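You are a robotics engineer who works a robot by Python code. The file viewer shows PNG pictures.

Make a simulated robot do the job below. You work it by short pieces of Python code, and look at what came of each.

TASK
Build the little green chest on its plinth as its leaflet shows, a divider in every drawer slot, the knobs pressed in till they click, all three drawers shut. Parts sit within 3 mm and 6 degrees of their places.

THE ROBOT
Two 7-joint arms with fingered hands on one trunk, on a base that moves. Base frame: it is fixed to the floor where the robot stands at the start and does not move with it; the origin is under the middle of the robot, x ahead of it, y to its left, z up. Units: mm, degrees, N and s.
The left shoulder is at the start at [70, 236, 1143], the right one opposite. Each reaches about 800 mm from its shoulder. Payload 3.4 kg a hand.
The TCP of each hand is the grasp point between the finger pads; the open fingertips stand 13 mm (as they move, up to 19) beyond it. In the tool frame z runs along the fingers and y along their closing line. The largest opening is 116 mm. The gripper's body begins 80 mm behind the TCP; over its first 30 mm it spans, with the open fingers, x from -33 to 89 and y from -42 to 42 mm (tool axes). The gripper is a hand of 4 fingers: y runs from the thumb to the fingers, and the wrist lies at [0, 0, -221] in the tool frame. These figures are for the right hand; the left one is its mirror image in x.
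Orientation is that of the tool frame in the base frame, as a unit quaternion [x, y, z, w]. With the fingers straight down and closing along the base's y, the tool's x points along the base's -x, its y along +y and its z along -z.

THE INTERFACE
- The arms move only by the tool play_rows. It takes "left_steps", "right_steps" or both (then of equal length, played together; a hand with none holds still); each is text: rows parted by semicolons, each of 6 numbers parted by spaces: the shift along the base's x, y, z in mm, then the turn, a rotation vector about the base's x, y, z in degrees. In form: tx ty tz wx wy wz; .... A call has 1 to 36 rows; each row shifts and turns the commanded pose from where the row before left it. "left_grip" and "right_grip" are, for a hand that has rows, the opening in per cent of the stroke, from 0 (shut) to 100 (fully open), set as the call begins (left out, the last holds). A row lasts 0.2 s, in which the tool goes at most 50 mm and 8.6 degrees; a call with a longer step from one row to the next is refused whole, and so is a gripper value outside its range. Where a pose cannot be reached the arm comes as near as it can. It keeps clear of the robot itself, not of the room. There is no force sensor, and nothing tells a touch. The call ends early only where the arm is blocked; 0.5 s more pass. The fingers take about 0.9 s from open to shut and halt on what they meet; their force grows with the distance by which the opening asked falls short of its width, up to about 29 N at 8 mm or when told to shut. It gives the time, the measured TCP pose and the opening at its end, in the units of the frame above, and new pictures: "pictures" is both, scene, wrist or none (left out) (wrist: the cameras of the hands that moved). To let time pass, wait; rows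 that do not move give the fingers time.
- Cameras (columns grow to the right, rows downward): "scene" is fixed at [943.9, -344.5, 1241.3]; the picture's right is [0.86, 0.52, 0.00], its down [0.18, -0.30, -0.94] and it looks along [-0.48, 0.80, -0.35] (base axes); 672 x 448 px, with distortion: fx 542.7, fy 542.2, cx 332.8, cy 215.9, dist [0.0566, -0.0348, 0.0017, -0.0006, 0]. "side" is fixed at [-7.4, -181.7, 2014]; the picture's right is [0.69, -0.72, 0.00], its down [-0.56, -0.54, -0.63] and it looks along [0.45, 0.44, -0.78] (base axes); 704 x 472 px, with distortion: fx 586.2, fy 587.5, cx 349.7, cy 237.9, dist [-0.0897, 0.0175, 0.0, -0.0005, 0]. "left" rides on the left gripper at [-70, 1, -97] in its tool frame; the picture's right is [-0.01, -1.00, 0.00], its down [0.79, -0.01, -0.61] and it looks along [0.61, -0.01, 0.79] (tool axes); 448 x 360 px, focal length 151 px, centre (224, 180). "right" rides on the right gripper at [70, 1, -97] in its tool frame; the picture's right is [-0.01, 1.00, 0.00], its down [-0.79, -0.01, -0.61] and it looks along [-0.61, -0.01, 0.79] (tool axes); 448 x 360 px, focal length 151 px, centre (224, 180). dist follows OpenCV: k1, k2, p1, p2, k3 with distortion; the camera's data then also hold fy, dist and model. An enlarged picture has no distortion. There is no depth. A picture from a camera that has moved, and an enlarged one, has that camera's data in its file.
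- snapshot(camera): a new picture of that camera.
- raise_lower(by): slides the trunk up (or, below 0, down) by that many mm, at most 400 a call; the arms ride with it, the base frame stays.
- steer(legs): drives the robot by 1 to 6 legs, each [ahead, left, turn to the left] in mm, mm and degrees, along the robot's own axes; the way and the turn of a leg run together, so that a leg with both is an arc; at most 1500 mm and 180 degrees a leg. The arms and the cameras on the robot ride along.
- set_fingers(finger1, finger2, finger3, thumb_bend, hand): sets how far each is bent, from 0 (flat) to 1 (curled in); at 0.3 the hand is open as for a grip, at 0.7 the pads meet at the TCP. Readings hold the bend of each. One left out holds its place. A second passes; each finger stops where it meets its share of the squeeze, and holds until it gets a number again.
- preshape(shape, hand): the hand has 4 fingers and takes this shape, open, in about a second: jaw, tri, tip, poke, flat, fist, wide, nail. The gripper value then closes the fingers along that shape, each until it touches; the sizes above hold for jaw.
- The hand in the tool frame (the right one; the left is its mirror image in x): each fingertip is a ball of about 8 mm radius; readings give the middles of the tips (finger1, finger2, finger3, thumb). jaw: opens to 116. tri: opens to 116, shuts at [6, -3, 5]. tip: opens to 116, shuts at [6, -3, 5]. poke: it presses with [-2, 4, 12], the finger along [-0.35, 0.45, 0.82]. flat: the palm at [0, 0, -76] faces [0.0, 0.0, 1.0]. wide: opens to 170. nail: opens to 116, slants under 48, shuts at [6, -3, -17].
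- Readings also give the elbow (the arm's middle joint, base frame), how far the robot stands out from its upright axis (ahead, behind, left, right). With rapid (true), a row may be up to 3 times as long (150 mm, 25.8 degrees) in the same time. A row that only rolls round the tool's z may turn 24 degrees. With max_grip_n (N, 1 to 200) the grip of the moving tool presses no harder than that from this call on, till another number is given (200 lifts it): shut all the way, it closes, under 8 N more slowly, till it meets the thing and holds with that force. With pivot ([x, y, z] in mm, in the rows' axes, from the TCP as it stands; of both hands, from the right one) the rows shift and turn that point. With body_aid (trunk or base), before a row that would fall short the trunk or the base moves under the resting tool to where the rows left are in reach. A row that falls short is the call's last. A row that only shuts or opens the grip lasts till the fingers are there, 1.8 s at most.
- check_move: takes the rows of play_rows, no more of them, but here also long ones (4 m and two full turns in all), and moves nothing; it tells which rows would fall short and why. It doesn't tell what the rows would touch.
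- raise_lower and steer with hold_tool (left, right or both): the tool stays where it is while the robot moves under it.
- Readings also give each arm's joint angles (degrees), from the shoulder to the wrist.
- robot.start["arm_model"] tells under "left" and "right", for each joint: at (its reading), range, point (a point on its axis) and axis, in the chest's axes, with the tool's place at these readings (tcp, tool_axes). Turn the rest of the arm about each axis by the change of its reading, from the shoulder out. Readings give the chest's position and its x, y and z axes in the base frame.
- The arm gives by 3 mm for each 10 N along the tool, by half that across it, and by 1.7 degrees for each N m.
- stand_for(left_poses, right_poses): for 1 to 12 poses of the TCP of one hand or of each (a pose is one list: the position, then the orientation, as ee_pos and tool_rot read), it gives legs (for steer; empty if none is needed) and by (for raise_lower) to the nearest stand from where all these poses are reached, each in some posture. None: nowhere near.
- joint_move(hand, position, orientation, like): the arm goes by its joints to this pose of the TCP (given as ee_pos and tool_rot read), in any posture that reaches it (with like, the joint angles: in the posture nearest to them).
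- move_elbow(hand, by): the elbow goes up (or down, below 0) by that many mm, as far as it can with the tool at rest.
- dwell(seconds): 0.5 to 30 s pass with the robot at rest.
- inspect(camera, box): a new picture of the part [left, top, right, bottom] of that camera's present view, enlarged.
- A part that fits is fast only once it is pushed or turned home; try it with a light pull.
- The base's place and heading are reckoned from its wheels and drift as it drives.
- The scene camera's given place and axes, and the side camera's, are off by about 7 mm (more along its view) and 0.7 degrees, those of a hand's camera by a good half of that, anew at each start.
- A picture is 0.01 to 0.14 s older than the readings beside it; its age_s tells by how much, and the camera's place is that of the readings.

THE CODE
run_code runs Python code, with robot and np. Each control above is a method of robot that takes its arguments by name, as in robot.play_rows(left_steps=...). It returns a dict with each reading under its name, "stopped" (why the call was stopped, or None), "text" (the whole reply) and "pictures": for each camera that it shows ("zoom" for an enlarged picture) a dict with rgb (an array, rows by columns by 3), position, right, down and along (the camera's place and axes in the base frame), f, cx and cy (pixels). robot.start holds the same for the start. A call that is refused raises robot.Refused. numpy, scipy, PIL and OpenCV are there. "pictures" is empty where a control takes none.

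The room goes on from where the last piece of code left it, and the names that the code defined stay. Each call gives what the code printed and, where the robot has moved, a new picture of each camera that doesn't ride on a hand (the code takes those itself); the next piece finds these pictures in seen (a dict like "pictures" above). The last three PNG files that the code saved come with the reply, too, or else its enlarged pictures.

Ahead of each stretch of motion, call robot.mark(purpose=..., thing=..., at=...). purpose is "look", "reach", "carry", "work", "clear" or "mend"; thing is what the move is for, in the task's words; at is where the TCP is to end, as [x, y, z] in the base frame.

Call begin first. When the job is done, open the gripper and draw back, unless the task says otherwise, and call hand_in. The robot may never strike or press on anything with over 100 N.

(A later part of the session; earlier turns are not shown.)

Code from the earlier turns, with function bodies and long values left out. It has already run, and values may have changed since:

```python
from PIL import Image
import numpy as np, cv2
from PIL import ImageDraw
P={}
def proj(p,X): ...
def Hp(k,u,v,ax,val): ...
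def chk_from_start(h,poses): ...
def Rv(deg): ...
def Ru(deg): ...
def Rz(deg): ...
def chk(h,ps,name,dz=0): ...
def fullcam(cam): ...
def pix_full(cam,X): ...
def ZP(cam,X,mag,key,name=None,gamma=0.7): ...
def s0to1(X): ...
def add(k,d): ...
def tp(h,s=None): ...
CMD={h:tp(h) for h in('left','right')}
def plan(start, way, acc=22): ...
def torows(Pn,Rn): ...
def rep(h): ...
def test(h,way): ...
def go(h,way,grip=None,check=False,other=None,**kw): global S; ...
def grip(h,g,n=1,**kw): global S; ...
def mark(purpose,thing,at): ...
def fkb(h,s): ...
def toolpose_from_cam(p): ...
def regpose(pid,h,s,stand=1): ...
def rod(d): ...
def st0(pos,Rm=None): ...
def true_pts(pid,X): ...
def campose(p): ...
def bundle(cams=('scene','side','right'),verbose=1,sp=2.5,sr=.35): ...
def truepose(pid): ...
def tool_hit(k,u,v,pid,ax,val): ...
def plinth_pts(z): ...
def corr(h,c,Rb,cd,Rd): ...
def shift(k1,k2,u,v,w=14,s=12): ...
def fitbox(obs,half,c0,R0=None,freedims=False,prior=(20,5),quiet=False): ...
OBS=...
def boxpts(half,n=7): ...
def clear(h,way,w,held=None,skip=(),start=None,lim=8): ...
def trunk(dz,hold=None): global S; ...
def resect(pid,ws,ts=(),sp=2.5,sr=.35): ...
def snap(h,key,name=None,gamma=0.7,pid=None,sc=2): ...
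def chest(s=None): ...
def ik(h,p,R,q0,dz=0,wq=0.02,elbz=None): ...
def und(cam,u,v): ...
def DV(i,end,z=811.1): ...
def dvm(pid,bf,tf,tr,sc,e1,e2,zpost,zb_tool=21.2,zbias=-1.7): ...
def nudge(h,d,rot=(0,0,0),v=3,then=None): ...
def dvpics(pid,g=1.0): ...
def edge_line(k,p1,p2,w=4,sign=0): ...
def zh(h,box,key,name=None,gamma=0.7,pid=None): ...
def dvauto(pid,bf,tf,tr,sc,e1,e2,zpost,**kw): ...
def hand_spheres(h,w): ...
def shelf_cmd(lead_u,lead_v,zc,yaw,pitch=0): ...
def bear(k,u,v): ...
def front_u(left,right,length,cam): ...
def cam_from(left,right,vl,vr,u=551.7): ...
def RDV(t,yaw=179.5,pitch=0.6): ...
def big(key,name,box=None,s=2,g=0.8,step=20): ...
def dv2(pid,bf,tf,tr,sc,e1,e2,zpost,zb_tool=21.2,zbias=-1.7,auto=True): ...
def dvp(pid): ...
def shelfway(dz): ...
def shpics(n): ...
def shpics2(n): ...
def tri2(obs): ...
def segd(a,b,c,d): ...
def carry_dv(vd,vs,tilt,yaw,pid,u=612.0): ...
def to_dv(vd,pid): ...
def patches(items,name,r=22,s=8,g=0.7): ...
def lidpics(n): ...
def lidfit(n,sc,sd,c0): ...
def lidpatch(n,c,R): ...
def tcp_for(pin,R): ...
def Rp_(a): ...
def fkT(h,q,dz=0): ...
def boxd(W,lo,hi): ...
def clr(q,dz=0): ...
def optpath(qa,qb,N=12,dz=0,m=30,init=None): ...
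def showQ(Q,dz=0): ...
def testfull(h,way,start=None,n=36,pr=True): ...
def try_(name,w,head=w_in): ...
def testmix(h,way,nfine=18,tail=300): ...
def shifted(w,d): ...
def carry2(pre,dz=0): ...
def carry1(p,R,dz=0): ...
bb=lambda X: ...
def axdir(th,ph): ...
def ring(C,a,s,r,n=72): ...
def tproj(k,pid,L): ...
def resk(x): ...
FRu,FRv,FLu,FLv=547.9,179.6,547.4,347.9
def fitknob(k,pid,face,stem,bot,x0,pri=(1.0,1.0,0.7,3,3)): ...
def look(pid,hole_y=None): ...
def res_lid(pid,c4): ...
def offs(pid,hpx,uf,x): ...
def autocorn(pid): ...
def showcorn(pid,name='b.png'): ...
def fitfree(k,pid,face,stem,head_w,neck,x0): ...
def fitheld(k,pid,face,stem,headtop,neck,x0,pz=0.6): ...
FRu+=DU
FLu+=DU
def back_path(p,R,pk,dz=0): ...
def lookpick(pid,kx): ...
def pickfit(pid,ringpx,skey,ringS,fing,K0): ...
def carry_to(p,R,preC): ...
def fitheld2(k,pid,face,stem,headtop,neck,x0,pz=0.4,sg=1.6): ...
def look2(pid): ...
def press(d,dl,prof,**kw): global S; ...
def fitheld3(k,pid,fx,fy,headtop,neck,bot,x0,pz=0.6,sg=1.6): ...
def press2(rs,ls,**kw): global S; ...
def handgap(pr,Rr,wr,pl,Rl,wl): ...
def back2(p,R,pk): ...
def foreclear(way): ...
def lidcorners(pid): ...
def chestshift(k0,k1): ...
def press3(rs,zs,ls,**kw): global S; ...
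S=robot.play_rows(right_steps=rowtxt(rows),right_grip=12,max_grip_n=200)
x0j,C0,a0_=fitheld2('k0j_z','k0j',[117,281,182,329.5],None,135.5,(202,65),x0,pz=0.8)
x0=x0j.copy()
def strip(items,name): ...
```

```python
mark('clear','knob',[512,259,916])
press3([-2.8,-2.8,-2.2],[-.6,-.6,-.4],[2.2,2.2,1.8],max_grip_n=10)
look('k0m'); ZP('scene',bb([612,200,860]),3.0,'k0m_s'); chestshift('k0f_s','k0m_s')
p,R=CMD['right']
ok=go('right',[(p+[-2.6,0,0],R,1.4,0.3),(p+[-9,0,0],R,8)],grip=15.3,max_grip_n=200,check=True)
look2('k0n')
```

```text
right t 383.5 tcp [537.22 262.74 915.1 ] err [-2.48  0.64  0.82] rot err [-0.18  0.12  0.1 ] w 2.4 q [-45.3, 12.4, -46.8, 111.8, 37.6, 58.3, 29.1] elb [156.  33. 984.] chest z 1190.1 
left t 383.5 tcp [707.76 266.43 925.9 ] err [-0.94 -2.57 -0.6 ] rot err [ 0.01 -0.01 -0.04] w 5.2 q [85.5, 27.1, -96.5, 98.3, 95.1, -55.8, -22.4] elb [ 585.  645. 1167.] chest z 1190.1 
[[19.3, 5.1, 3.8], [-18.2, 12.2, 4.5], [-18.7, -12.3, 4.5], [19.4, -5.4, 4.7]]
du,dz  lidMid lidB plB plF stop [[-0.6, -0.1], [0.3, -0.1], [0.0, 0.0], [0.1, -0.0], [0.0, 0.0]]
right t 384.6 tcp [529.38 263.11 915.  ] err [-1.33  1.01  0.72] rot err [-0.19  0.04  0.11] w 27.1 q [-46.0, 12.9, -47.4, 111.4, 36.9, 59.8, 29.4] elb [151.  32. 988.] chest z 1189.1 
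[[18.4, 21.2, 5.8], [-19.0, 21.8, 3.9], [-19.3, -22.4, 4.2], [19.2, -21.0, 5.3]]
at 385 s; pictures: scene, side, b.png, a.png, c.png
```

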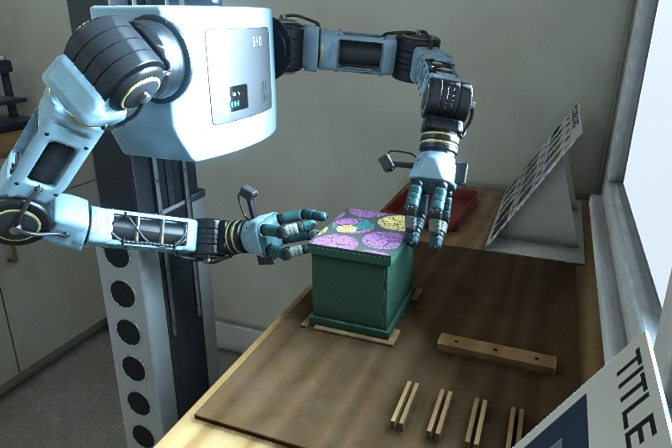

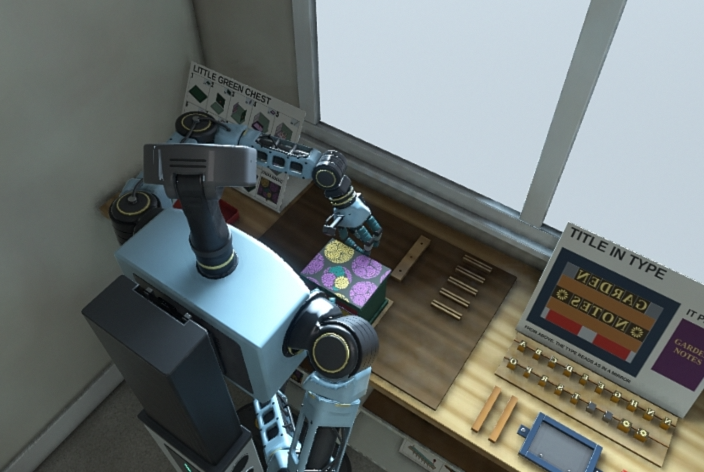

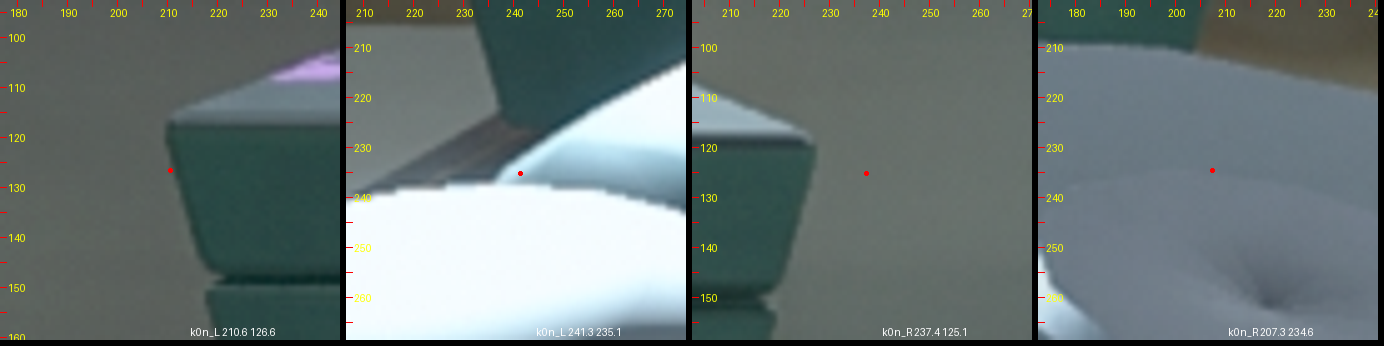

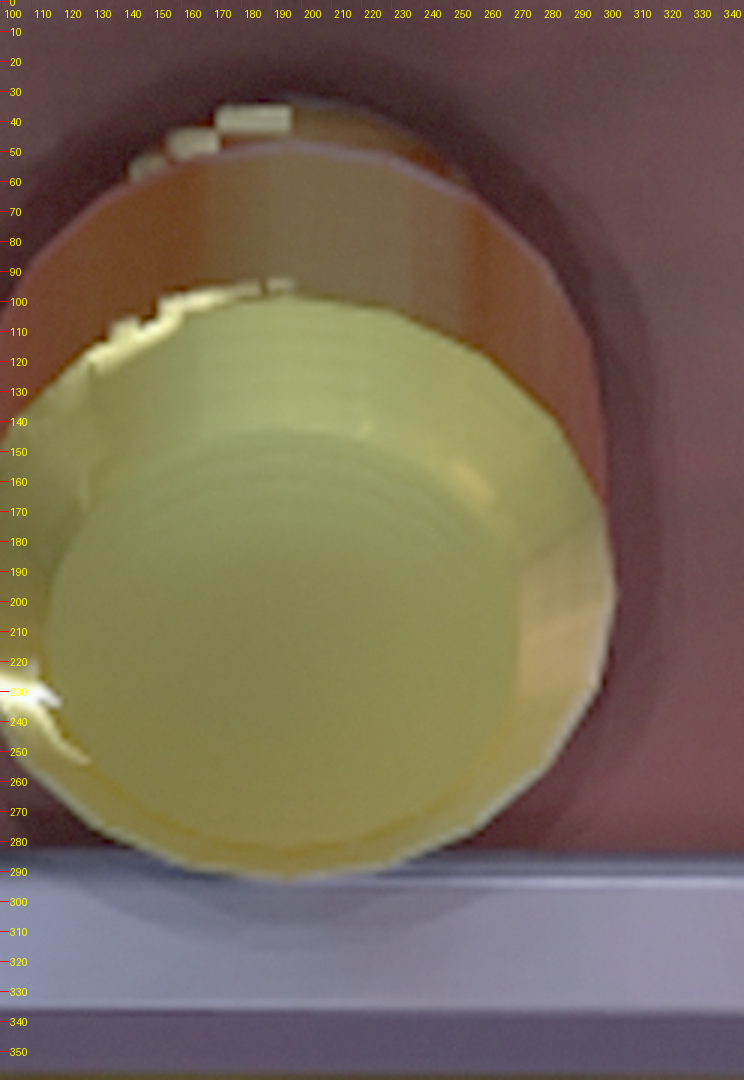

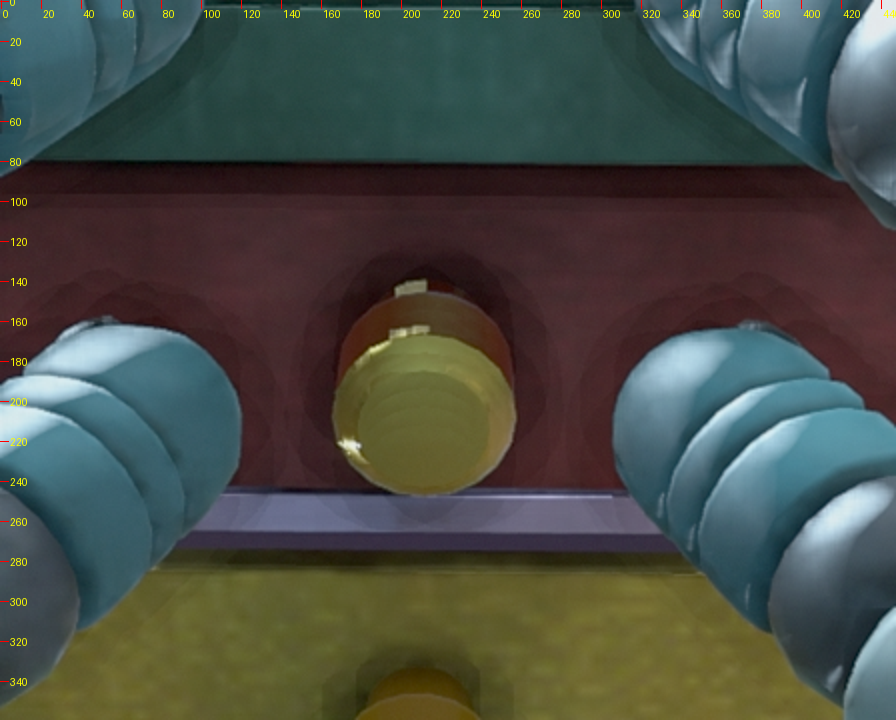

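```python
OBS.pop('kn0',None); OBS['knobR']=([539,256,888],[557,271,903]); OBS['yellowIn']=([555.5,191,841.6],[669,335.5,910])
p,R=CMD['right']; pl,Rl=CMD['left']
wr=[((508,259,912),Rz(4)*Rp_(89),24,10),((502,190,895),Rz(30)*Rp_(84),40,30),((500,150,885),Rz(42)*Rp_(81),30)]
wl=[(pl+[12,0,2],Rl,8,5),(pl+[18,30,55],Rl,30)]
clear('right',wr,60,lim=15); clear('right',wr,100,lim=15); clear('left',wl,5,lim=12)
mark('clear','chest',wr[-1][0])
if test('right',wr) and test('left',wl):
    ok=go('right',wr,grip=50,other=(wl,None),check=True)
    regpose('fin1','right',S)
    zh('right',[224-112,30,224+112,210],'fin1_w',None,0.7,'fin1'); big('fin1_w','a.png',None,2,0.7,20)
```

```text
8 rows; close: ['hand-yellowIn 7.5 @0%', 'hand-lidOn 7.9 @0%']
8 rows; close: ['hand-sideL 12.9 @0%', 'hand-sideR 10.2 @0%', 'hand-yellowIn 7.5 @0%', 'hand-lidOn 7.9 @0%']
5 rows; close: ['hand-back 7.1 @0%', 'hand-lidOn 0.0 @0%']
8 rows
every row is in reach
5 rows
every row is in reach
right t 387.4 tcp [499.86 150.9  886.  ] err [-0.14  0.9   1.  ] rot err [-0.02 -0.23 -0.06] w 84.7 q [-49.2, 73.1, -36.6, 124.2, 44.0, 55.9, 62.6] elb [ 276. -185. 1109.] chest z 1188.0 
left t 387.4 tcp [726.94 296.93 982.  ] err [ 0.24 -2.07  0.5 ] rot err [0.01 0.02 0.07] w 5.2 q [90.3, 32.0, -92.2, 98.6, 102.1, -62.4, -26.8] elb [ 577.  665. 1186.] chest z 1188.0
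at 387 s; pictures: scene, side, a.png
```

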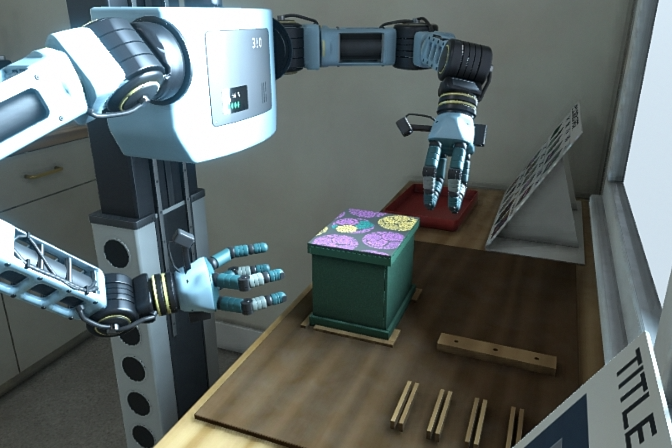

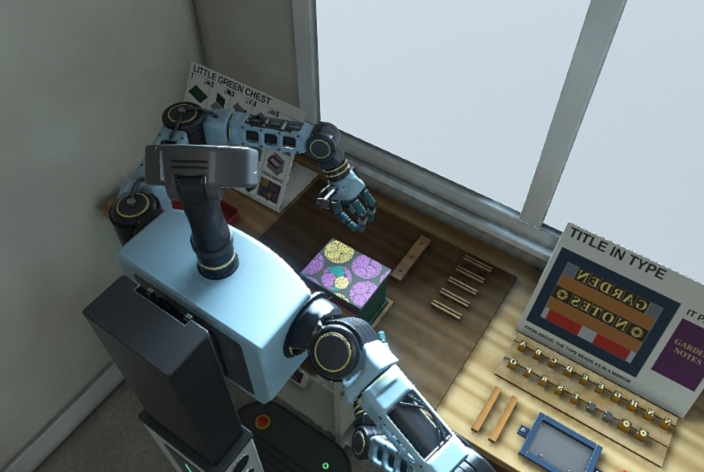

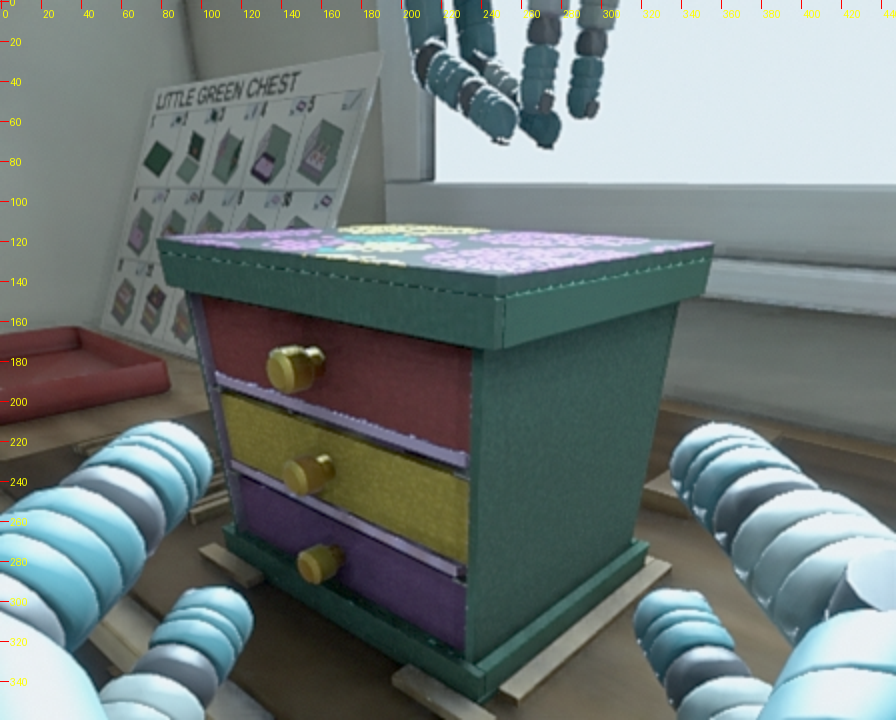

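```python
im=Image.new('RGB',(3*452,360))
for i,(nm,X) in enumerate((('R',[551,263,895.3]),('Y',[551,263.3,856.7]),('P',[551,262.4,819.2]))):
    c_=proj('fin1_w',bb(X))/2+[112,30]
    zh('right',[c_[0]-12,c_[1]-9.6,c_[0]+12,c_[1]+9.6],'fin1_'+nm,None,0.7,'fin1'); big('fin1_'+nm,'t.png',None,1,0.55,40); im.paste(Image.open('t.png'),(i*452,0))
im.save('a.png')
zh('right',[150,95,275,195],'fin1_f',None,0.7,'fin1'); big('fin1_f','b.png',None,3,0.6,20)
ZP('scene',bb([612,200,860]),3.0,'fin1_s','c.png'); chestshift('k0f_s','fin1_s')
```

```text
du,dz  lidMid lidB plB plF stop [[-0.5, -0.0], [0.2, 0.1], [0.0, 0.0], [0.1, -0.0], [0.0, 0.0]]
at 387 s; pictures: a.png, b.png, c.png
```

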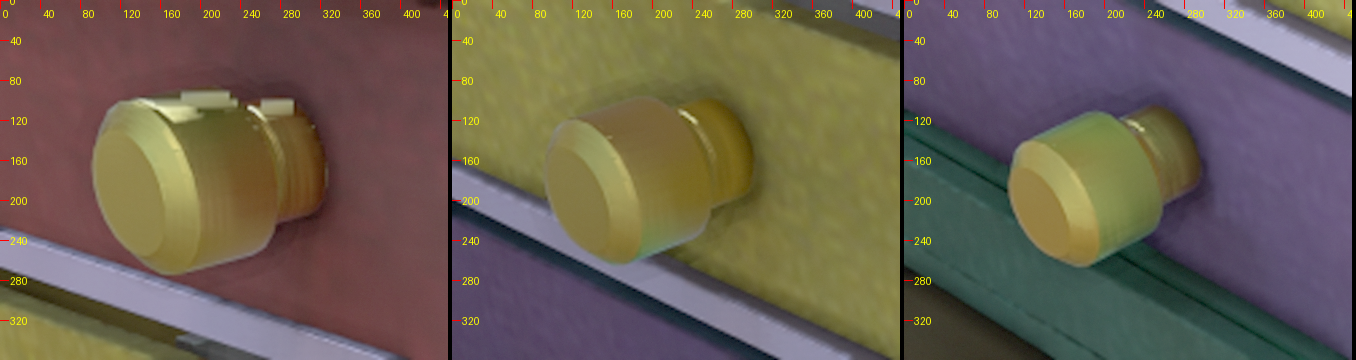

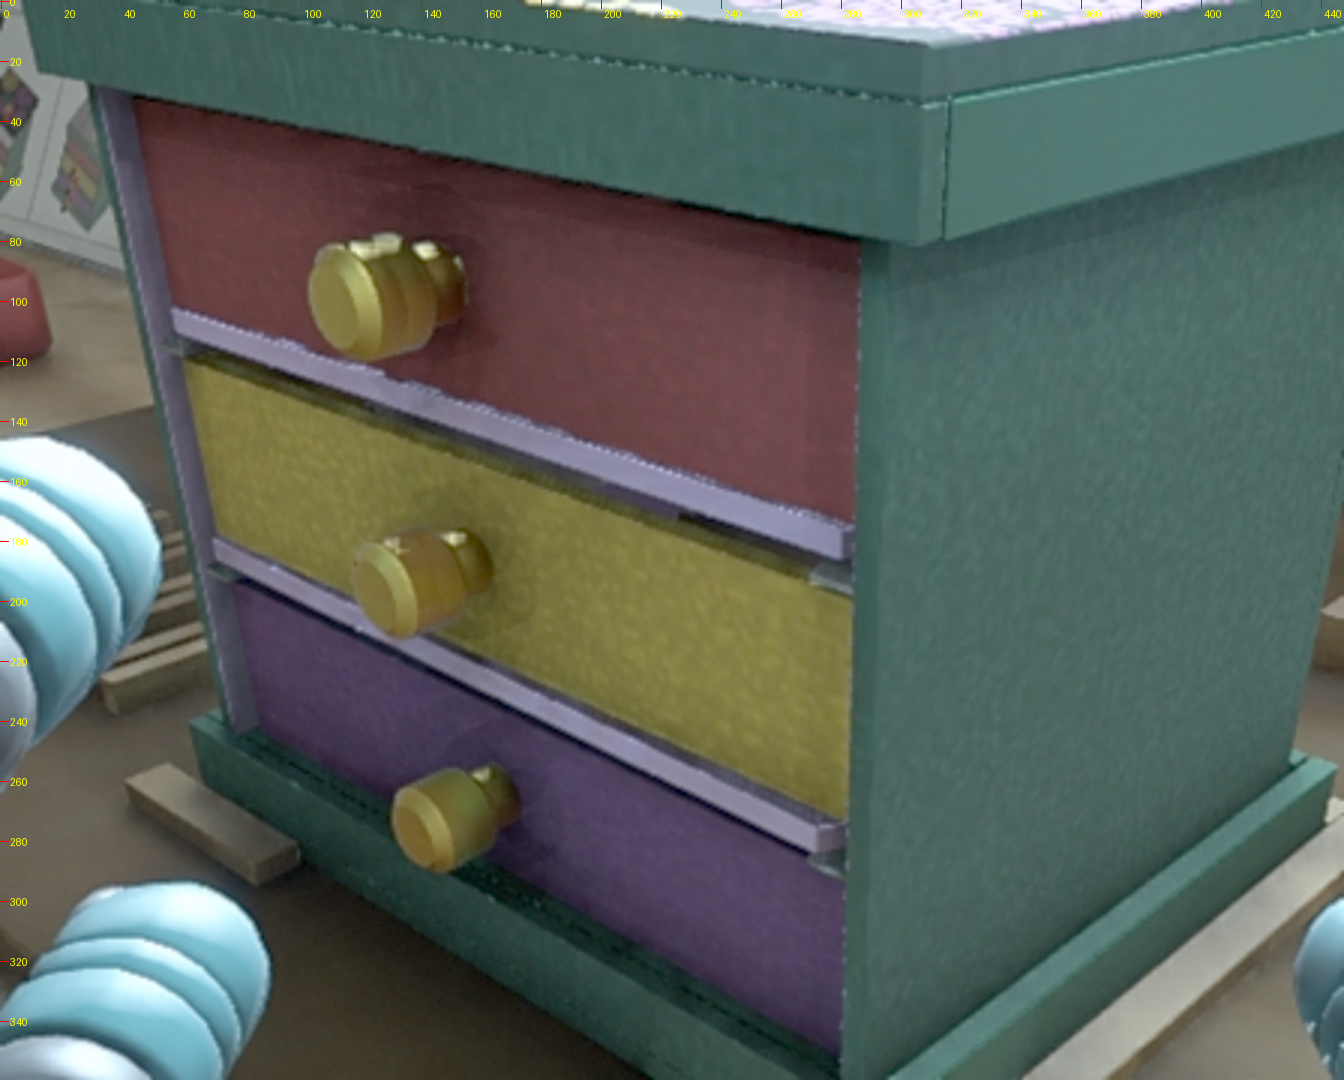

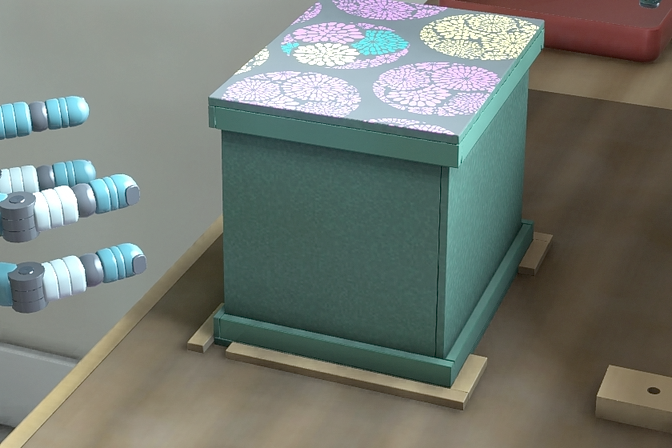

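```python
c_=proj('fin1_w',bb([557,336,857]))/2+[112,30]
zh('right',[c_[0]-43,c_[1]-37,c_[0]+43,c_[1]+32],'fin1_l',None,0.7,'fin1'); big('fin1_l','a.png',(150,0,310,360),4,0.6,10)
patches([('fin1_w',X) for X in ([FRu,FRv,929.6],[FRu,FRv,913],[FLu,FLv,929.6],[FLu,FLv,913],[680.1,180,929.6],[680.1,180,913],[549.8,179.5,803.65],[679.8,179.9,803.65])],'b.png',r=12,s=10)
im=Image.new('RGB',(3*560,480))
for i,nm in enumerate('RYP'):
    big('fin1_'+nm,'t.png',(70,60,350,300),2,0.55,20); im.paste(Image.open('t.png'),(i*560,0))
im.save('c.png')
```

```text
at 387 s; pictures: b.png, t.png, c.png
```

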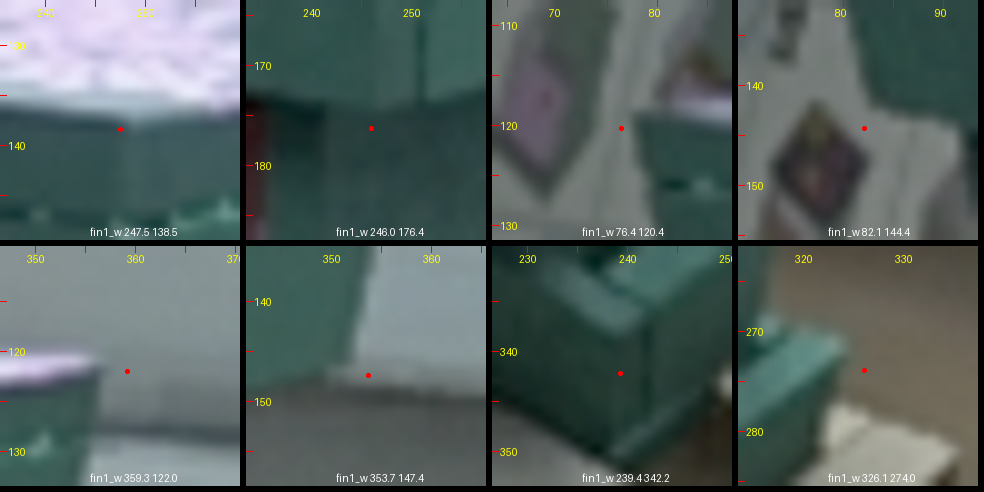

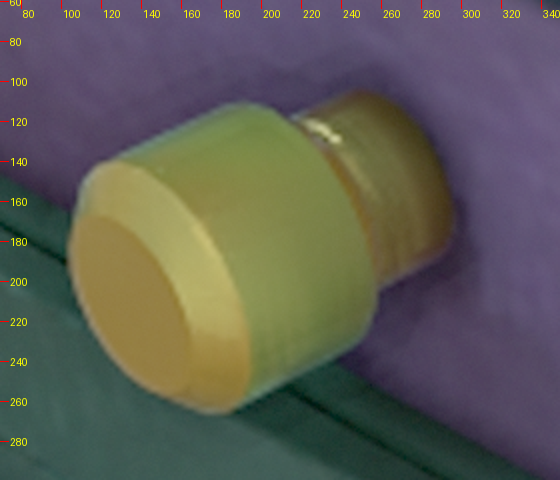

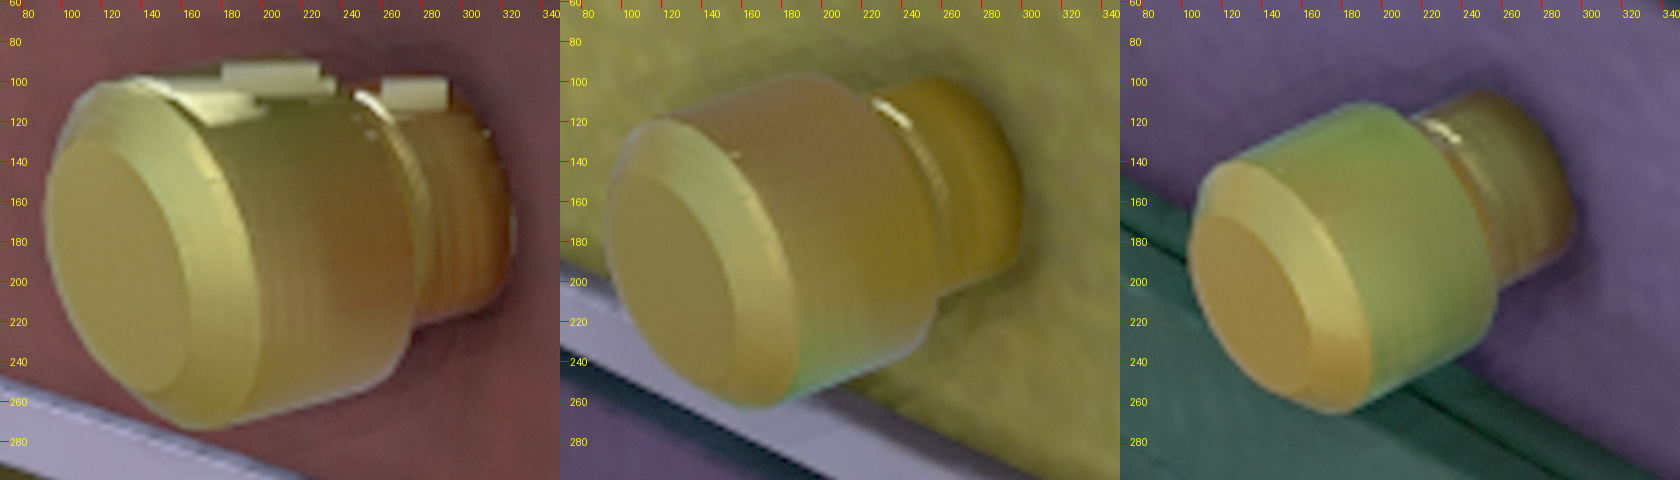

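```python
resect('fin1',[('fin1_w',248.3,137.5,bb([FRu,FRv,929.6])),('fin1_w',246.7,174.3,bb([FRu,FRv,913])),('fin1_w',77.7,118.7,bb([FLu,FLv,929.6])),('fin1_w',83.3,142.3,bb([FLu,FLv,913])),('fin1_w',356.8,121,bb([680.1,180,929.6])),('fin1_w',352,146,bb([680.1,180,913])),('fin1_w',239.3,338.7,bb([549.8,179.5,803.65])),('fin1_w',324.3,271.3,bb([679.8,179.9,803.65]))],sp=1.5,sr=.3)
big('fin1_l','a.png',(150,0,310,360),4,0.6,10)
for X in ([557.4,335.4,905],[557.4,335.4,882],[557.6,335.4,870],[557.6,335.4,843],[557,334.4,830],[557,334.4,805]): print(X,proj('fin1_l',bb(X)).round(1))
for nm,px,v_ in (('R',(129,192),263.0),('Y',(126,199),263.3),('P',(134.5,211),262.3)): print(nm,Hp('fin1_'+nm,*px,1,v_))
```

```text
fin1 [-2.82 -1.79 -0.09 -0.22  0.04 -0.24] [[-0.3, -0.4], [-0.2, 0.1], [-0.2, 0.1], [-0.3, 0.4], [0.8, 0.1], [0.2, 0.3], [0.1, -0.2], [0.5, 0.4]]
[557.4, 335.4, 905] [198.1  37.1]
[557.4, 335.4, 882] [213.9 113.6]
[557.6, 335.4, 870] [222.  150.4]
[557.6, 335.4, 843] [237.8 227.1]
[557, 334.4, 830] [244.9 262.3]
[557, 334.4, 805] [257.4 323.1]
R [540.17 263.   894.9 ]
Y [539.83 263.3  856.46]
P [539.38 262.3  818.45]
at 387 s; pictures: a.png
```

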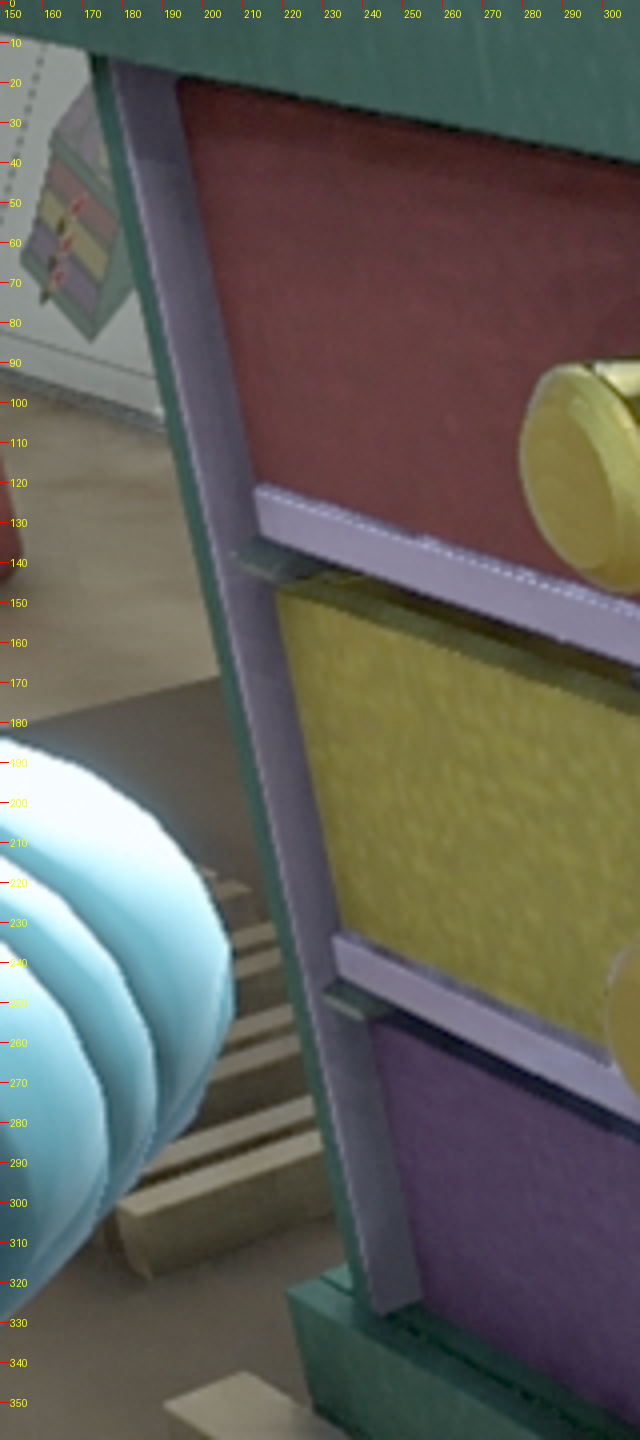

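```python
for nm,px,v_,e1,e2 in (('R',(129,192),263.0,(195.5,30),(212.5,115)),('Y',(126,199),263.3,(219.3,152),(234.3,228)),('P',(134.5,211),262.3,(243.7,262),(255,320))):
    f=[Hp('fin1_l',*e,1,v_+72)[0] for e in (e1,e2)]; k_=Hp('fin1_'+nm,*px,1,v_)[0]; print(nm,'front',np.round(f,2),'stand-out',round(np.mean(f)-k_,2))
print('side front edge',Hp('fin1_l',179.5,30,1,337.6),Hp('fin1_l',241,320,1,337.6))
print('shelves',Hp('fin1_l',213,121,2,880.2),Hp('fin1_l',232.3,234,2,841.7))
ZP('side',bb([615,264,900]),4.5,'fin_top','a.png')
ZP('scene',bb([760,60,800]),2.2,'fin_racks','b.png')
zh('left',[224-150,20,224+150,260],'fin_left','c.png',0.7)
```

```text
R front [556.82 556.61] stand-out 16.55
Y front [556.46 556.15] stand-out 16.47
P front [556.52 556.24] stand-out 17.01
side front edge [552.93 337.6  907.28] [552.32 337.6  807.03]
shelves [555.78 333.91 880.2 ] [554.3 334.1 841.7]
at 387 s; pictures: a.png, b.png, c.png
```

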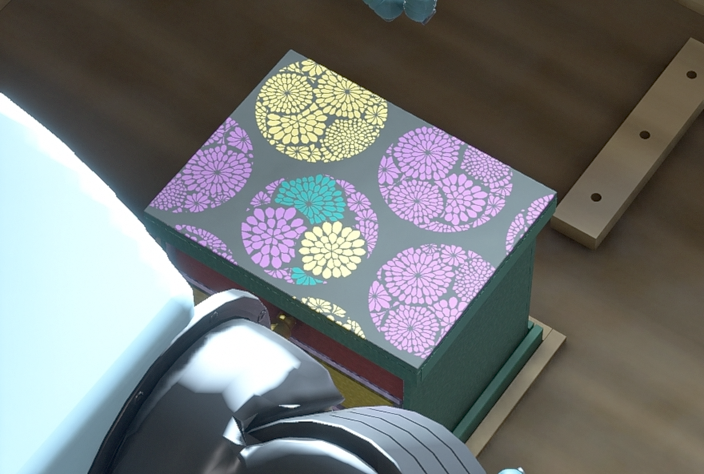

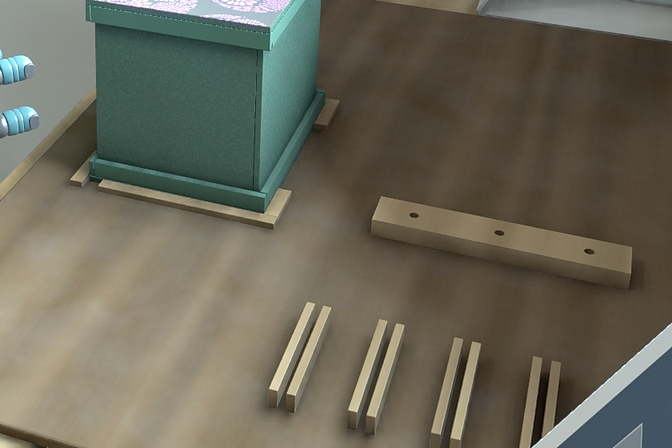

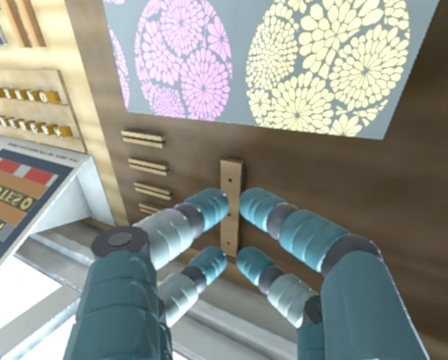

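```python
def prof_edge(k,x,y0,y1,w=4):
    a=P[k]['rgb'].astype(float)[y0:y1,x-w:x+w+1].mean(1); d=np.linalg.norm(np.diff(a,axis=0),axis=1); i=d.argmax(); s_=slice(max(i-1,0),i+2)
    return y0+(d[s_]*np.arange(len(d))[s_]).sum()/d[s_].sum()+.5
def seat(k,uf,face,xb,yb,neck):
    z=[Hp(k,x,prof_edge(k,x,*y),0,uf)[2] for x,y in zip(xb,yb)]; zb=np.mean(z)
    Fc=Hp(k,*face,2,zb+14.75); print(k,'bottom',np.round(z,2),'neck-bottom',round(Hp(k,*neck,0,uf)[2]-zb,2),'face stand-out',round(uf-Fc[0],2))
seat('k2r_h',557.2,(212.6,162.1),(150,275),((168,179),(175,186)),(222.5,86.8))
big('k1k_h','a.png',(150,90,280,220),7,0.6,10)
seat('k0n_h',557.4,(211.3,214.3),(140,280),((238,246),(239,246)),(213,138))
big('k0n_h','b.png',(150,125,280,255),7,0.6,10)
```

```text
k2r_h bottom [804.47 804.61] neck-bottom 19.41 face stand-out 17.87
k0n_h bottom [881.82 881.8 ] neck-bottom 19.85 face stand-out 17.21
at 387 s; pictures: a.png, b.png
```

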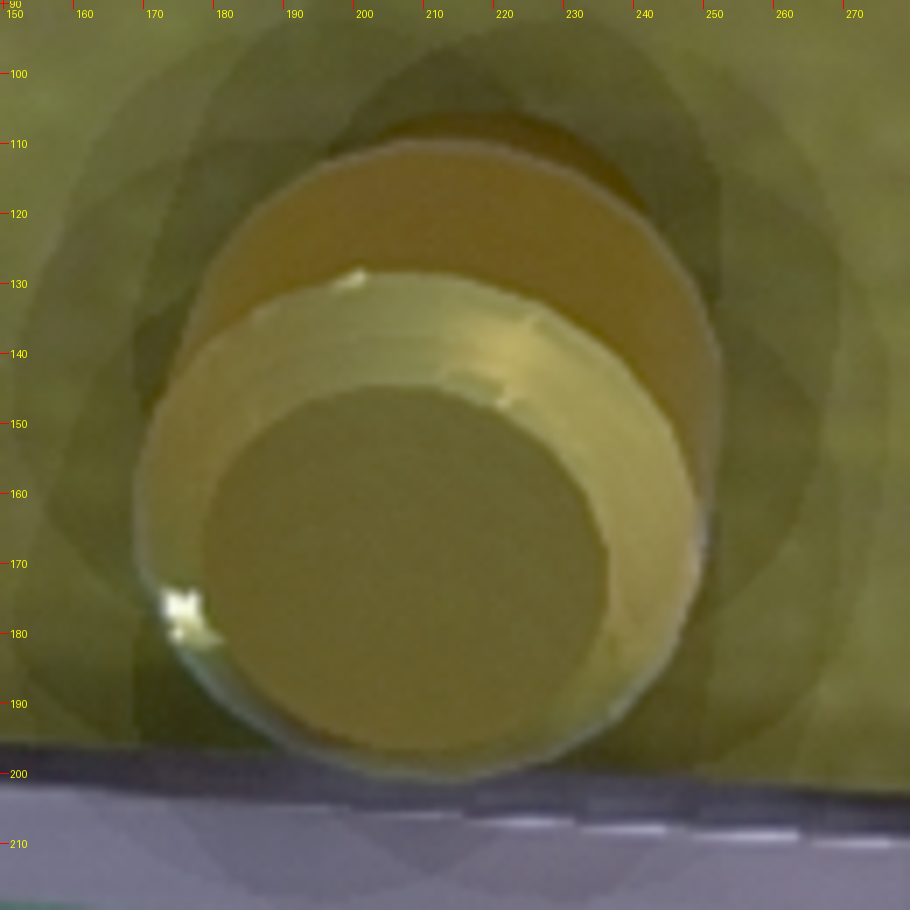

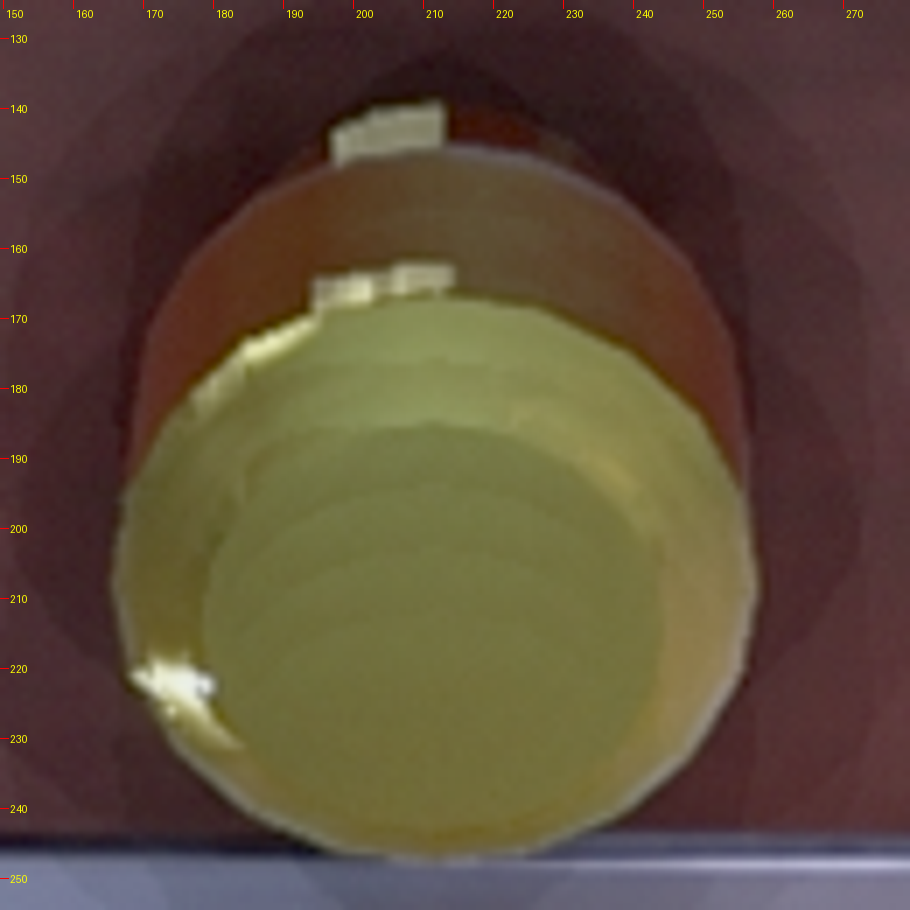

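```python
import inspect as _i
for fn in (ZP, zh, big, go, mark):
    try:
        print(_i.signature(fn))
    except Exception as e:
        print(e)
print(CMD['left'][0], CMD['right'][0])
r=robot.snapshot(camera='scene')
from PIL import Image
Image.fromarray(r['pictures']['scene']['rgb']).save('fin_scene.png')
r2=robot.snapshot(camera='side')
Image.fromarray(r2['pictures']['side']['rgb']).save('fin_side.png')
r3=robot.snapshot(camera='right')
Image.fromarray(r3['pictures']['right']['rgb']).resize((896,720)).save('fin_right.png')
```

```text
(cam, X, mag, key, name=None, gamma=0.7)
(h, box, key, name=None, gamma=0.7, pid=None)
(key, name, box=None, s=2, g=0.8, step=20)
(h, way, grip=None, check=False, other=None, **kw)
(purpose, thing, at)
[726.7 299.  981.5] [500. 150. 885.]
at 387 s; pictures: fin_scene.png, fin_side.png, fin_right.png
```

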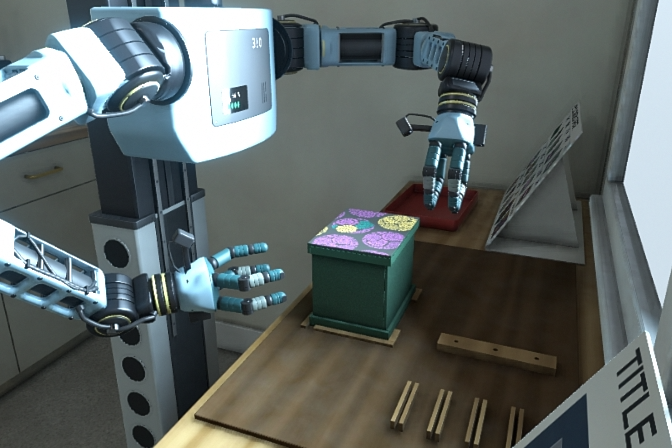

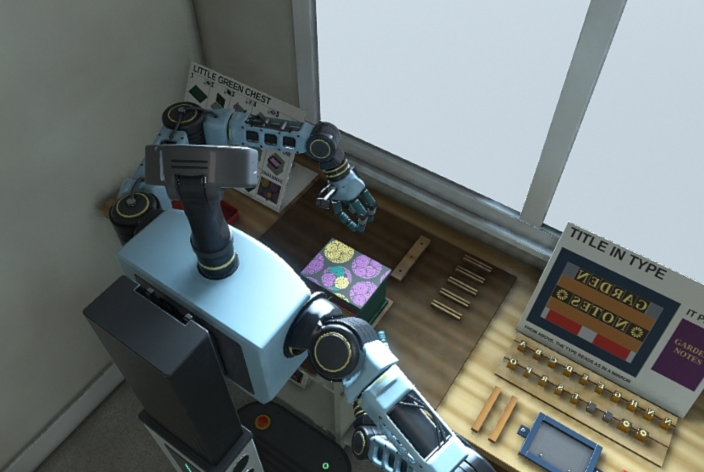

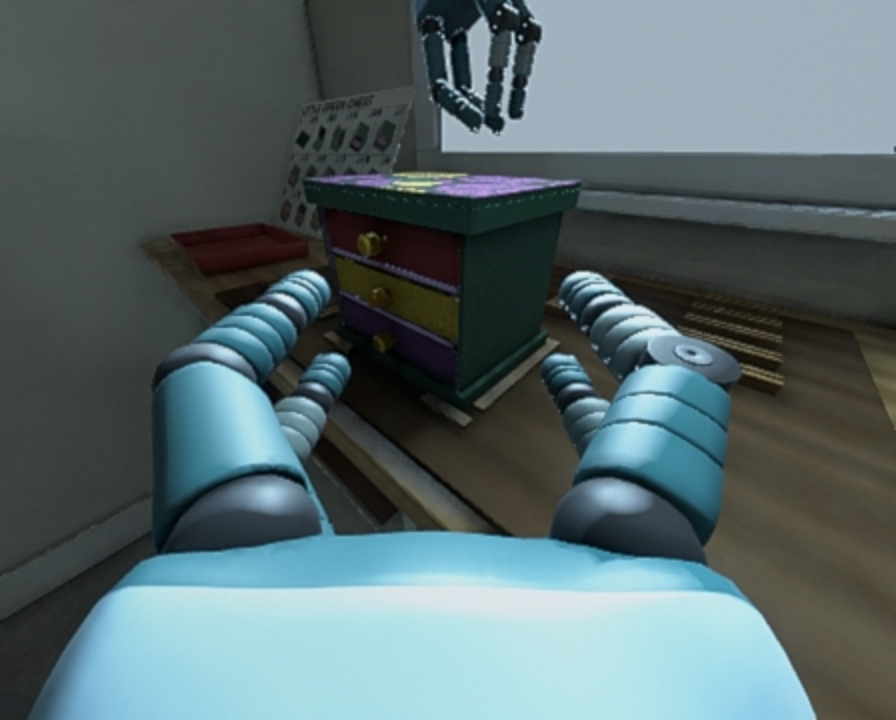

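```python
import cv2
def zsave(box,name,g=0.55):
    r=robot.inspect(camera='right',box=box)
    im=r['pictures']['zoom']['rgb'].astype(float)/255
    im=(np.clip(im*1.8,0,1)**g*255).astype(np.uint8)
    im=cv2.resize(im,None,fx=2,fy=2,interpolation=cv2.INTER_CUBIC)
    Image.fromarray(im).save(name)
    return r['pictures']['zoom']
za=zsave([150,104,240,190],'fk_all.png')
zb=zsave([168,152,216,190],'fk_purple.png')
zc=zsave([166,130,214,168],'fk_yellow.png')
```

```text
at 387 s; pictures: fk_all.png, fk_purple.png, fk_yellow.png
```

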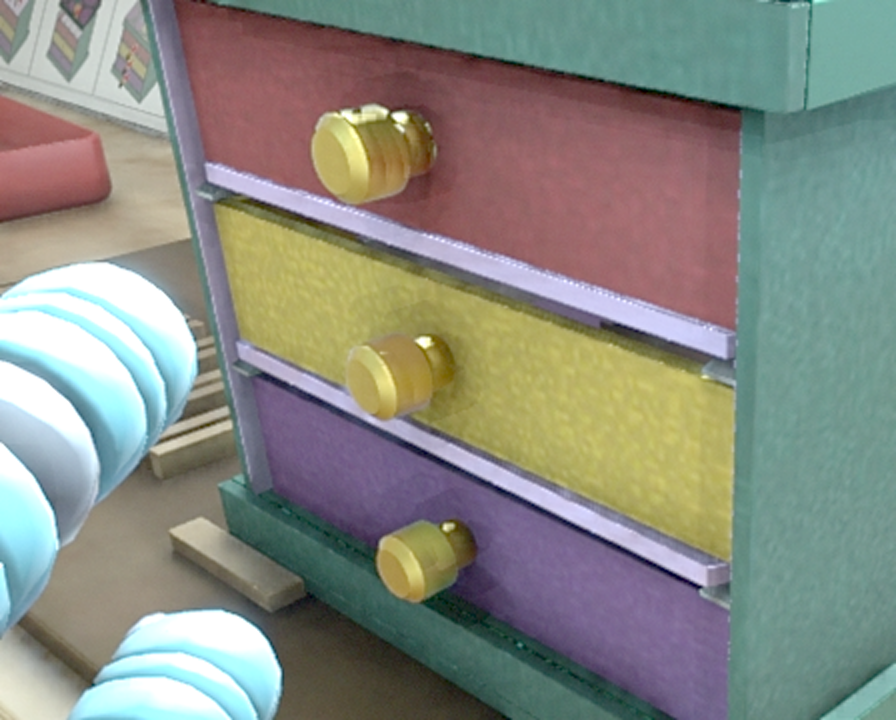

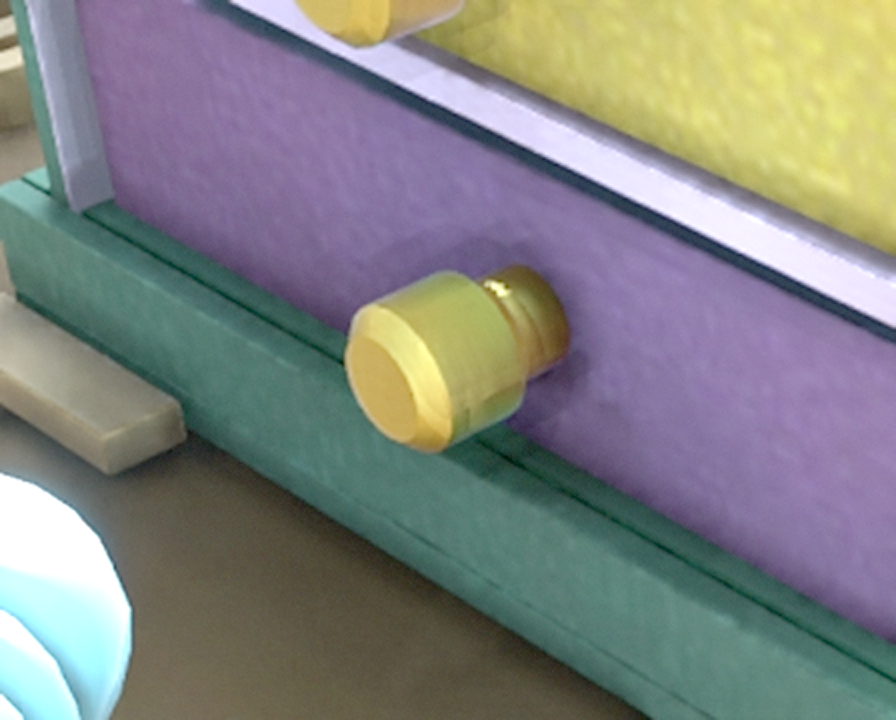

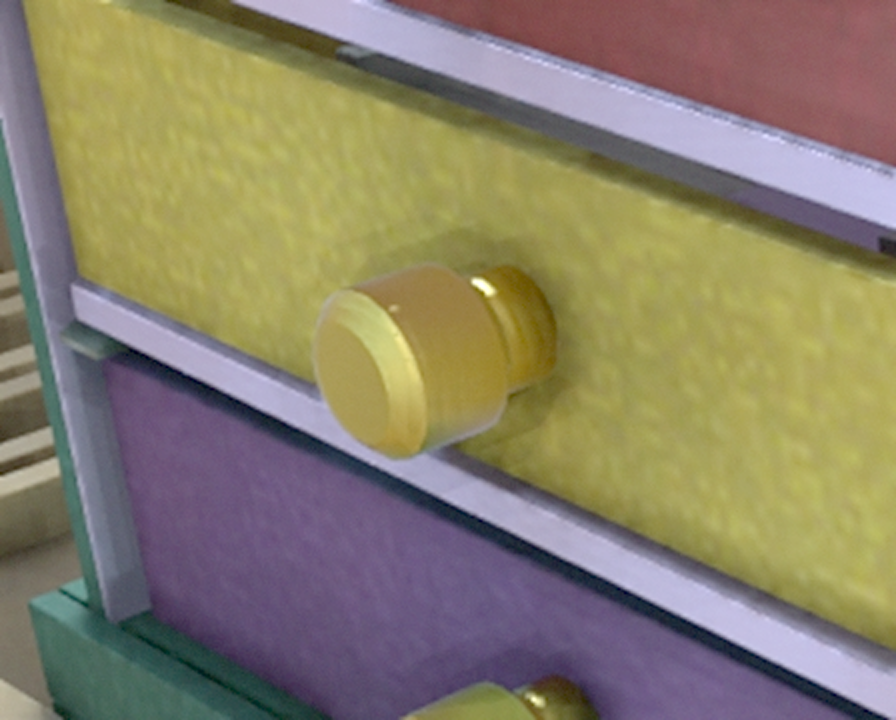

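```python
p=CMD['left'][0]+np.array([-10,60,50])
mark('clear','little green chest',p)
r=go('left',[(p,CMD['left'][1],20)],grip=50,check=True)
print(CMD['left'][0])
try:
    print(r['stopped']); print(r['text'][:600])
except Exception as e:
    print(r)
```

```text
left t 389.0 tcp [ 716.43  357.72 1031.7 ] err [-0.27 -1.28  0.2 ] rot err [ 0.11 -0.1   0.1 ] w 85.1 q [95.6, 43.7, -89.2, 105.5, 108.9, -68.8, -30.4] elb [ 545.  714. 1207.] chest z 1185.8 
[ 716.7  359.  1031.5]
True
at 389 s; pictures: scene, side
```

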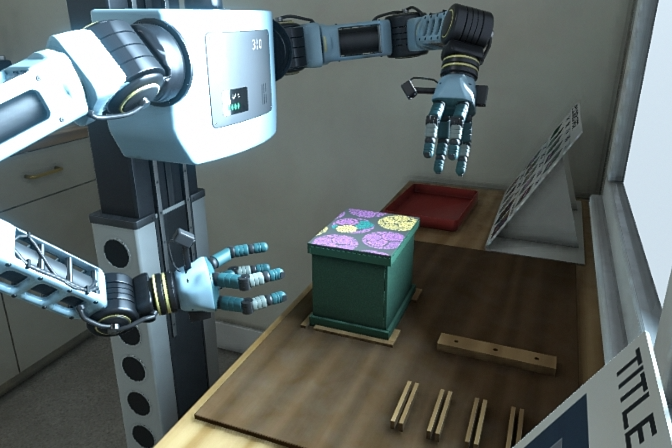

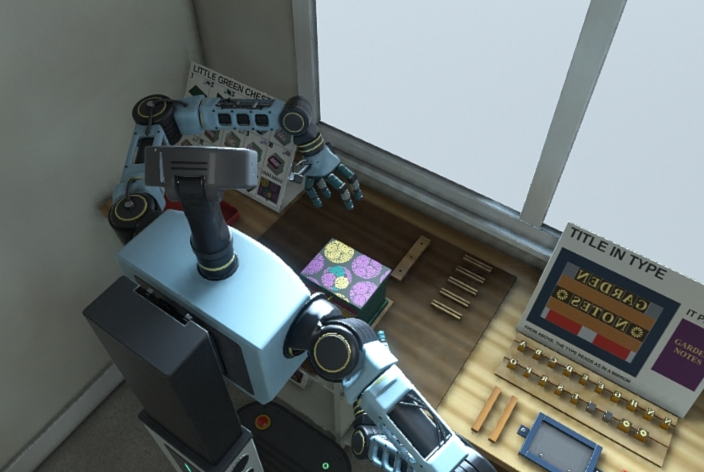

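Request:
hand_in()

```text
Handed in.
```

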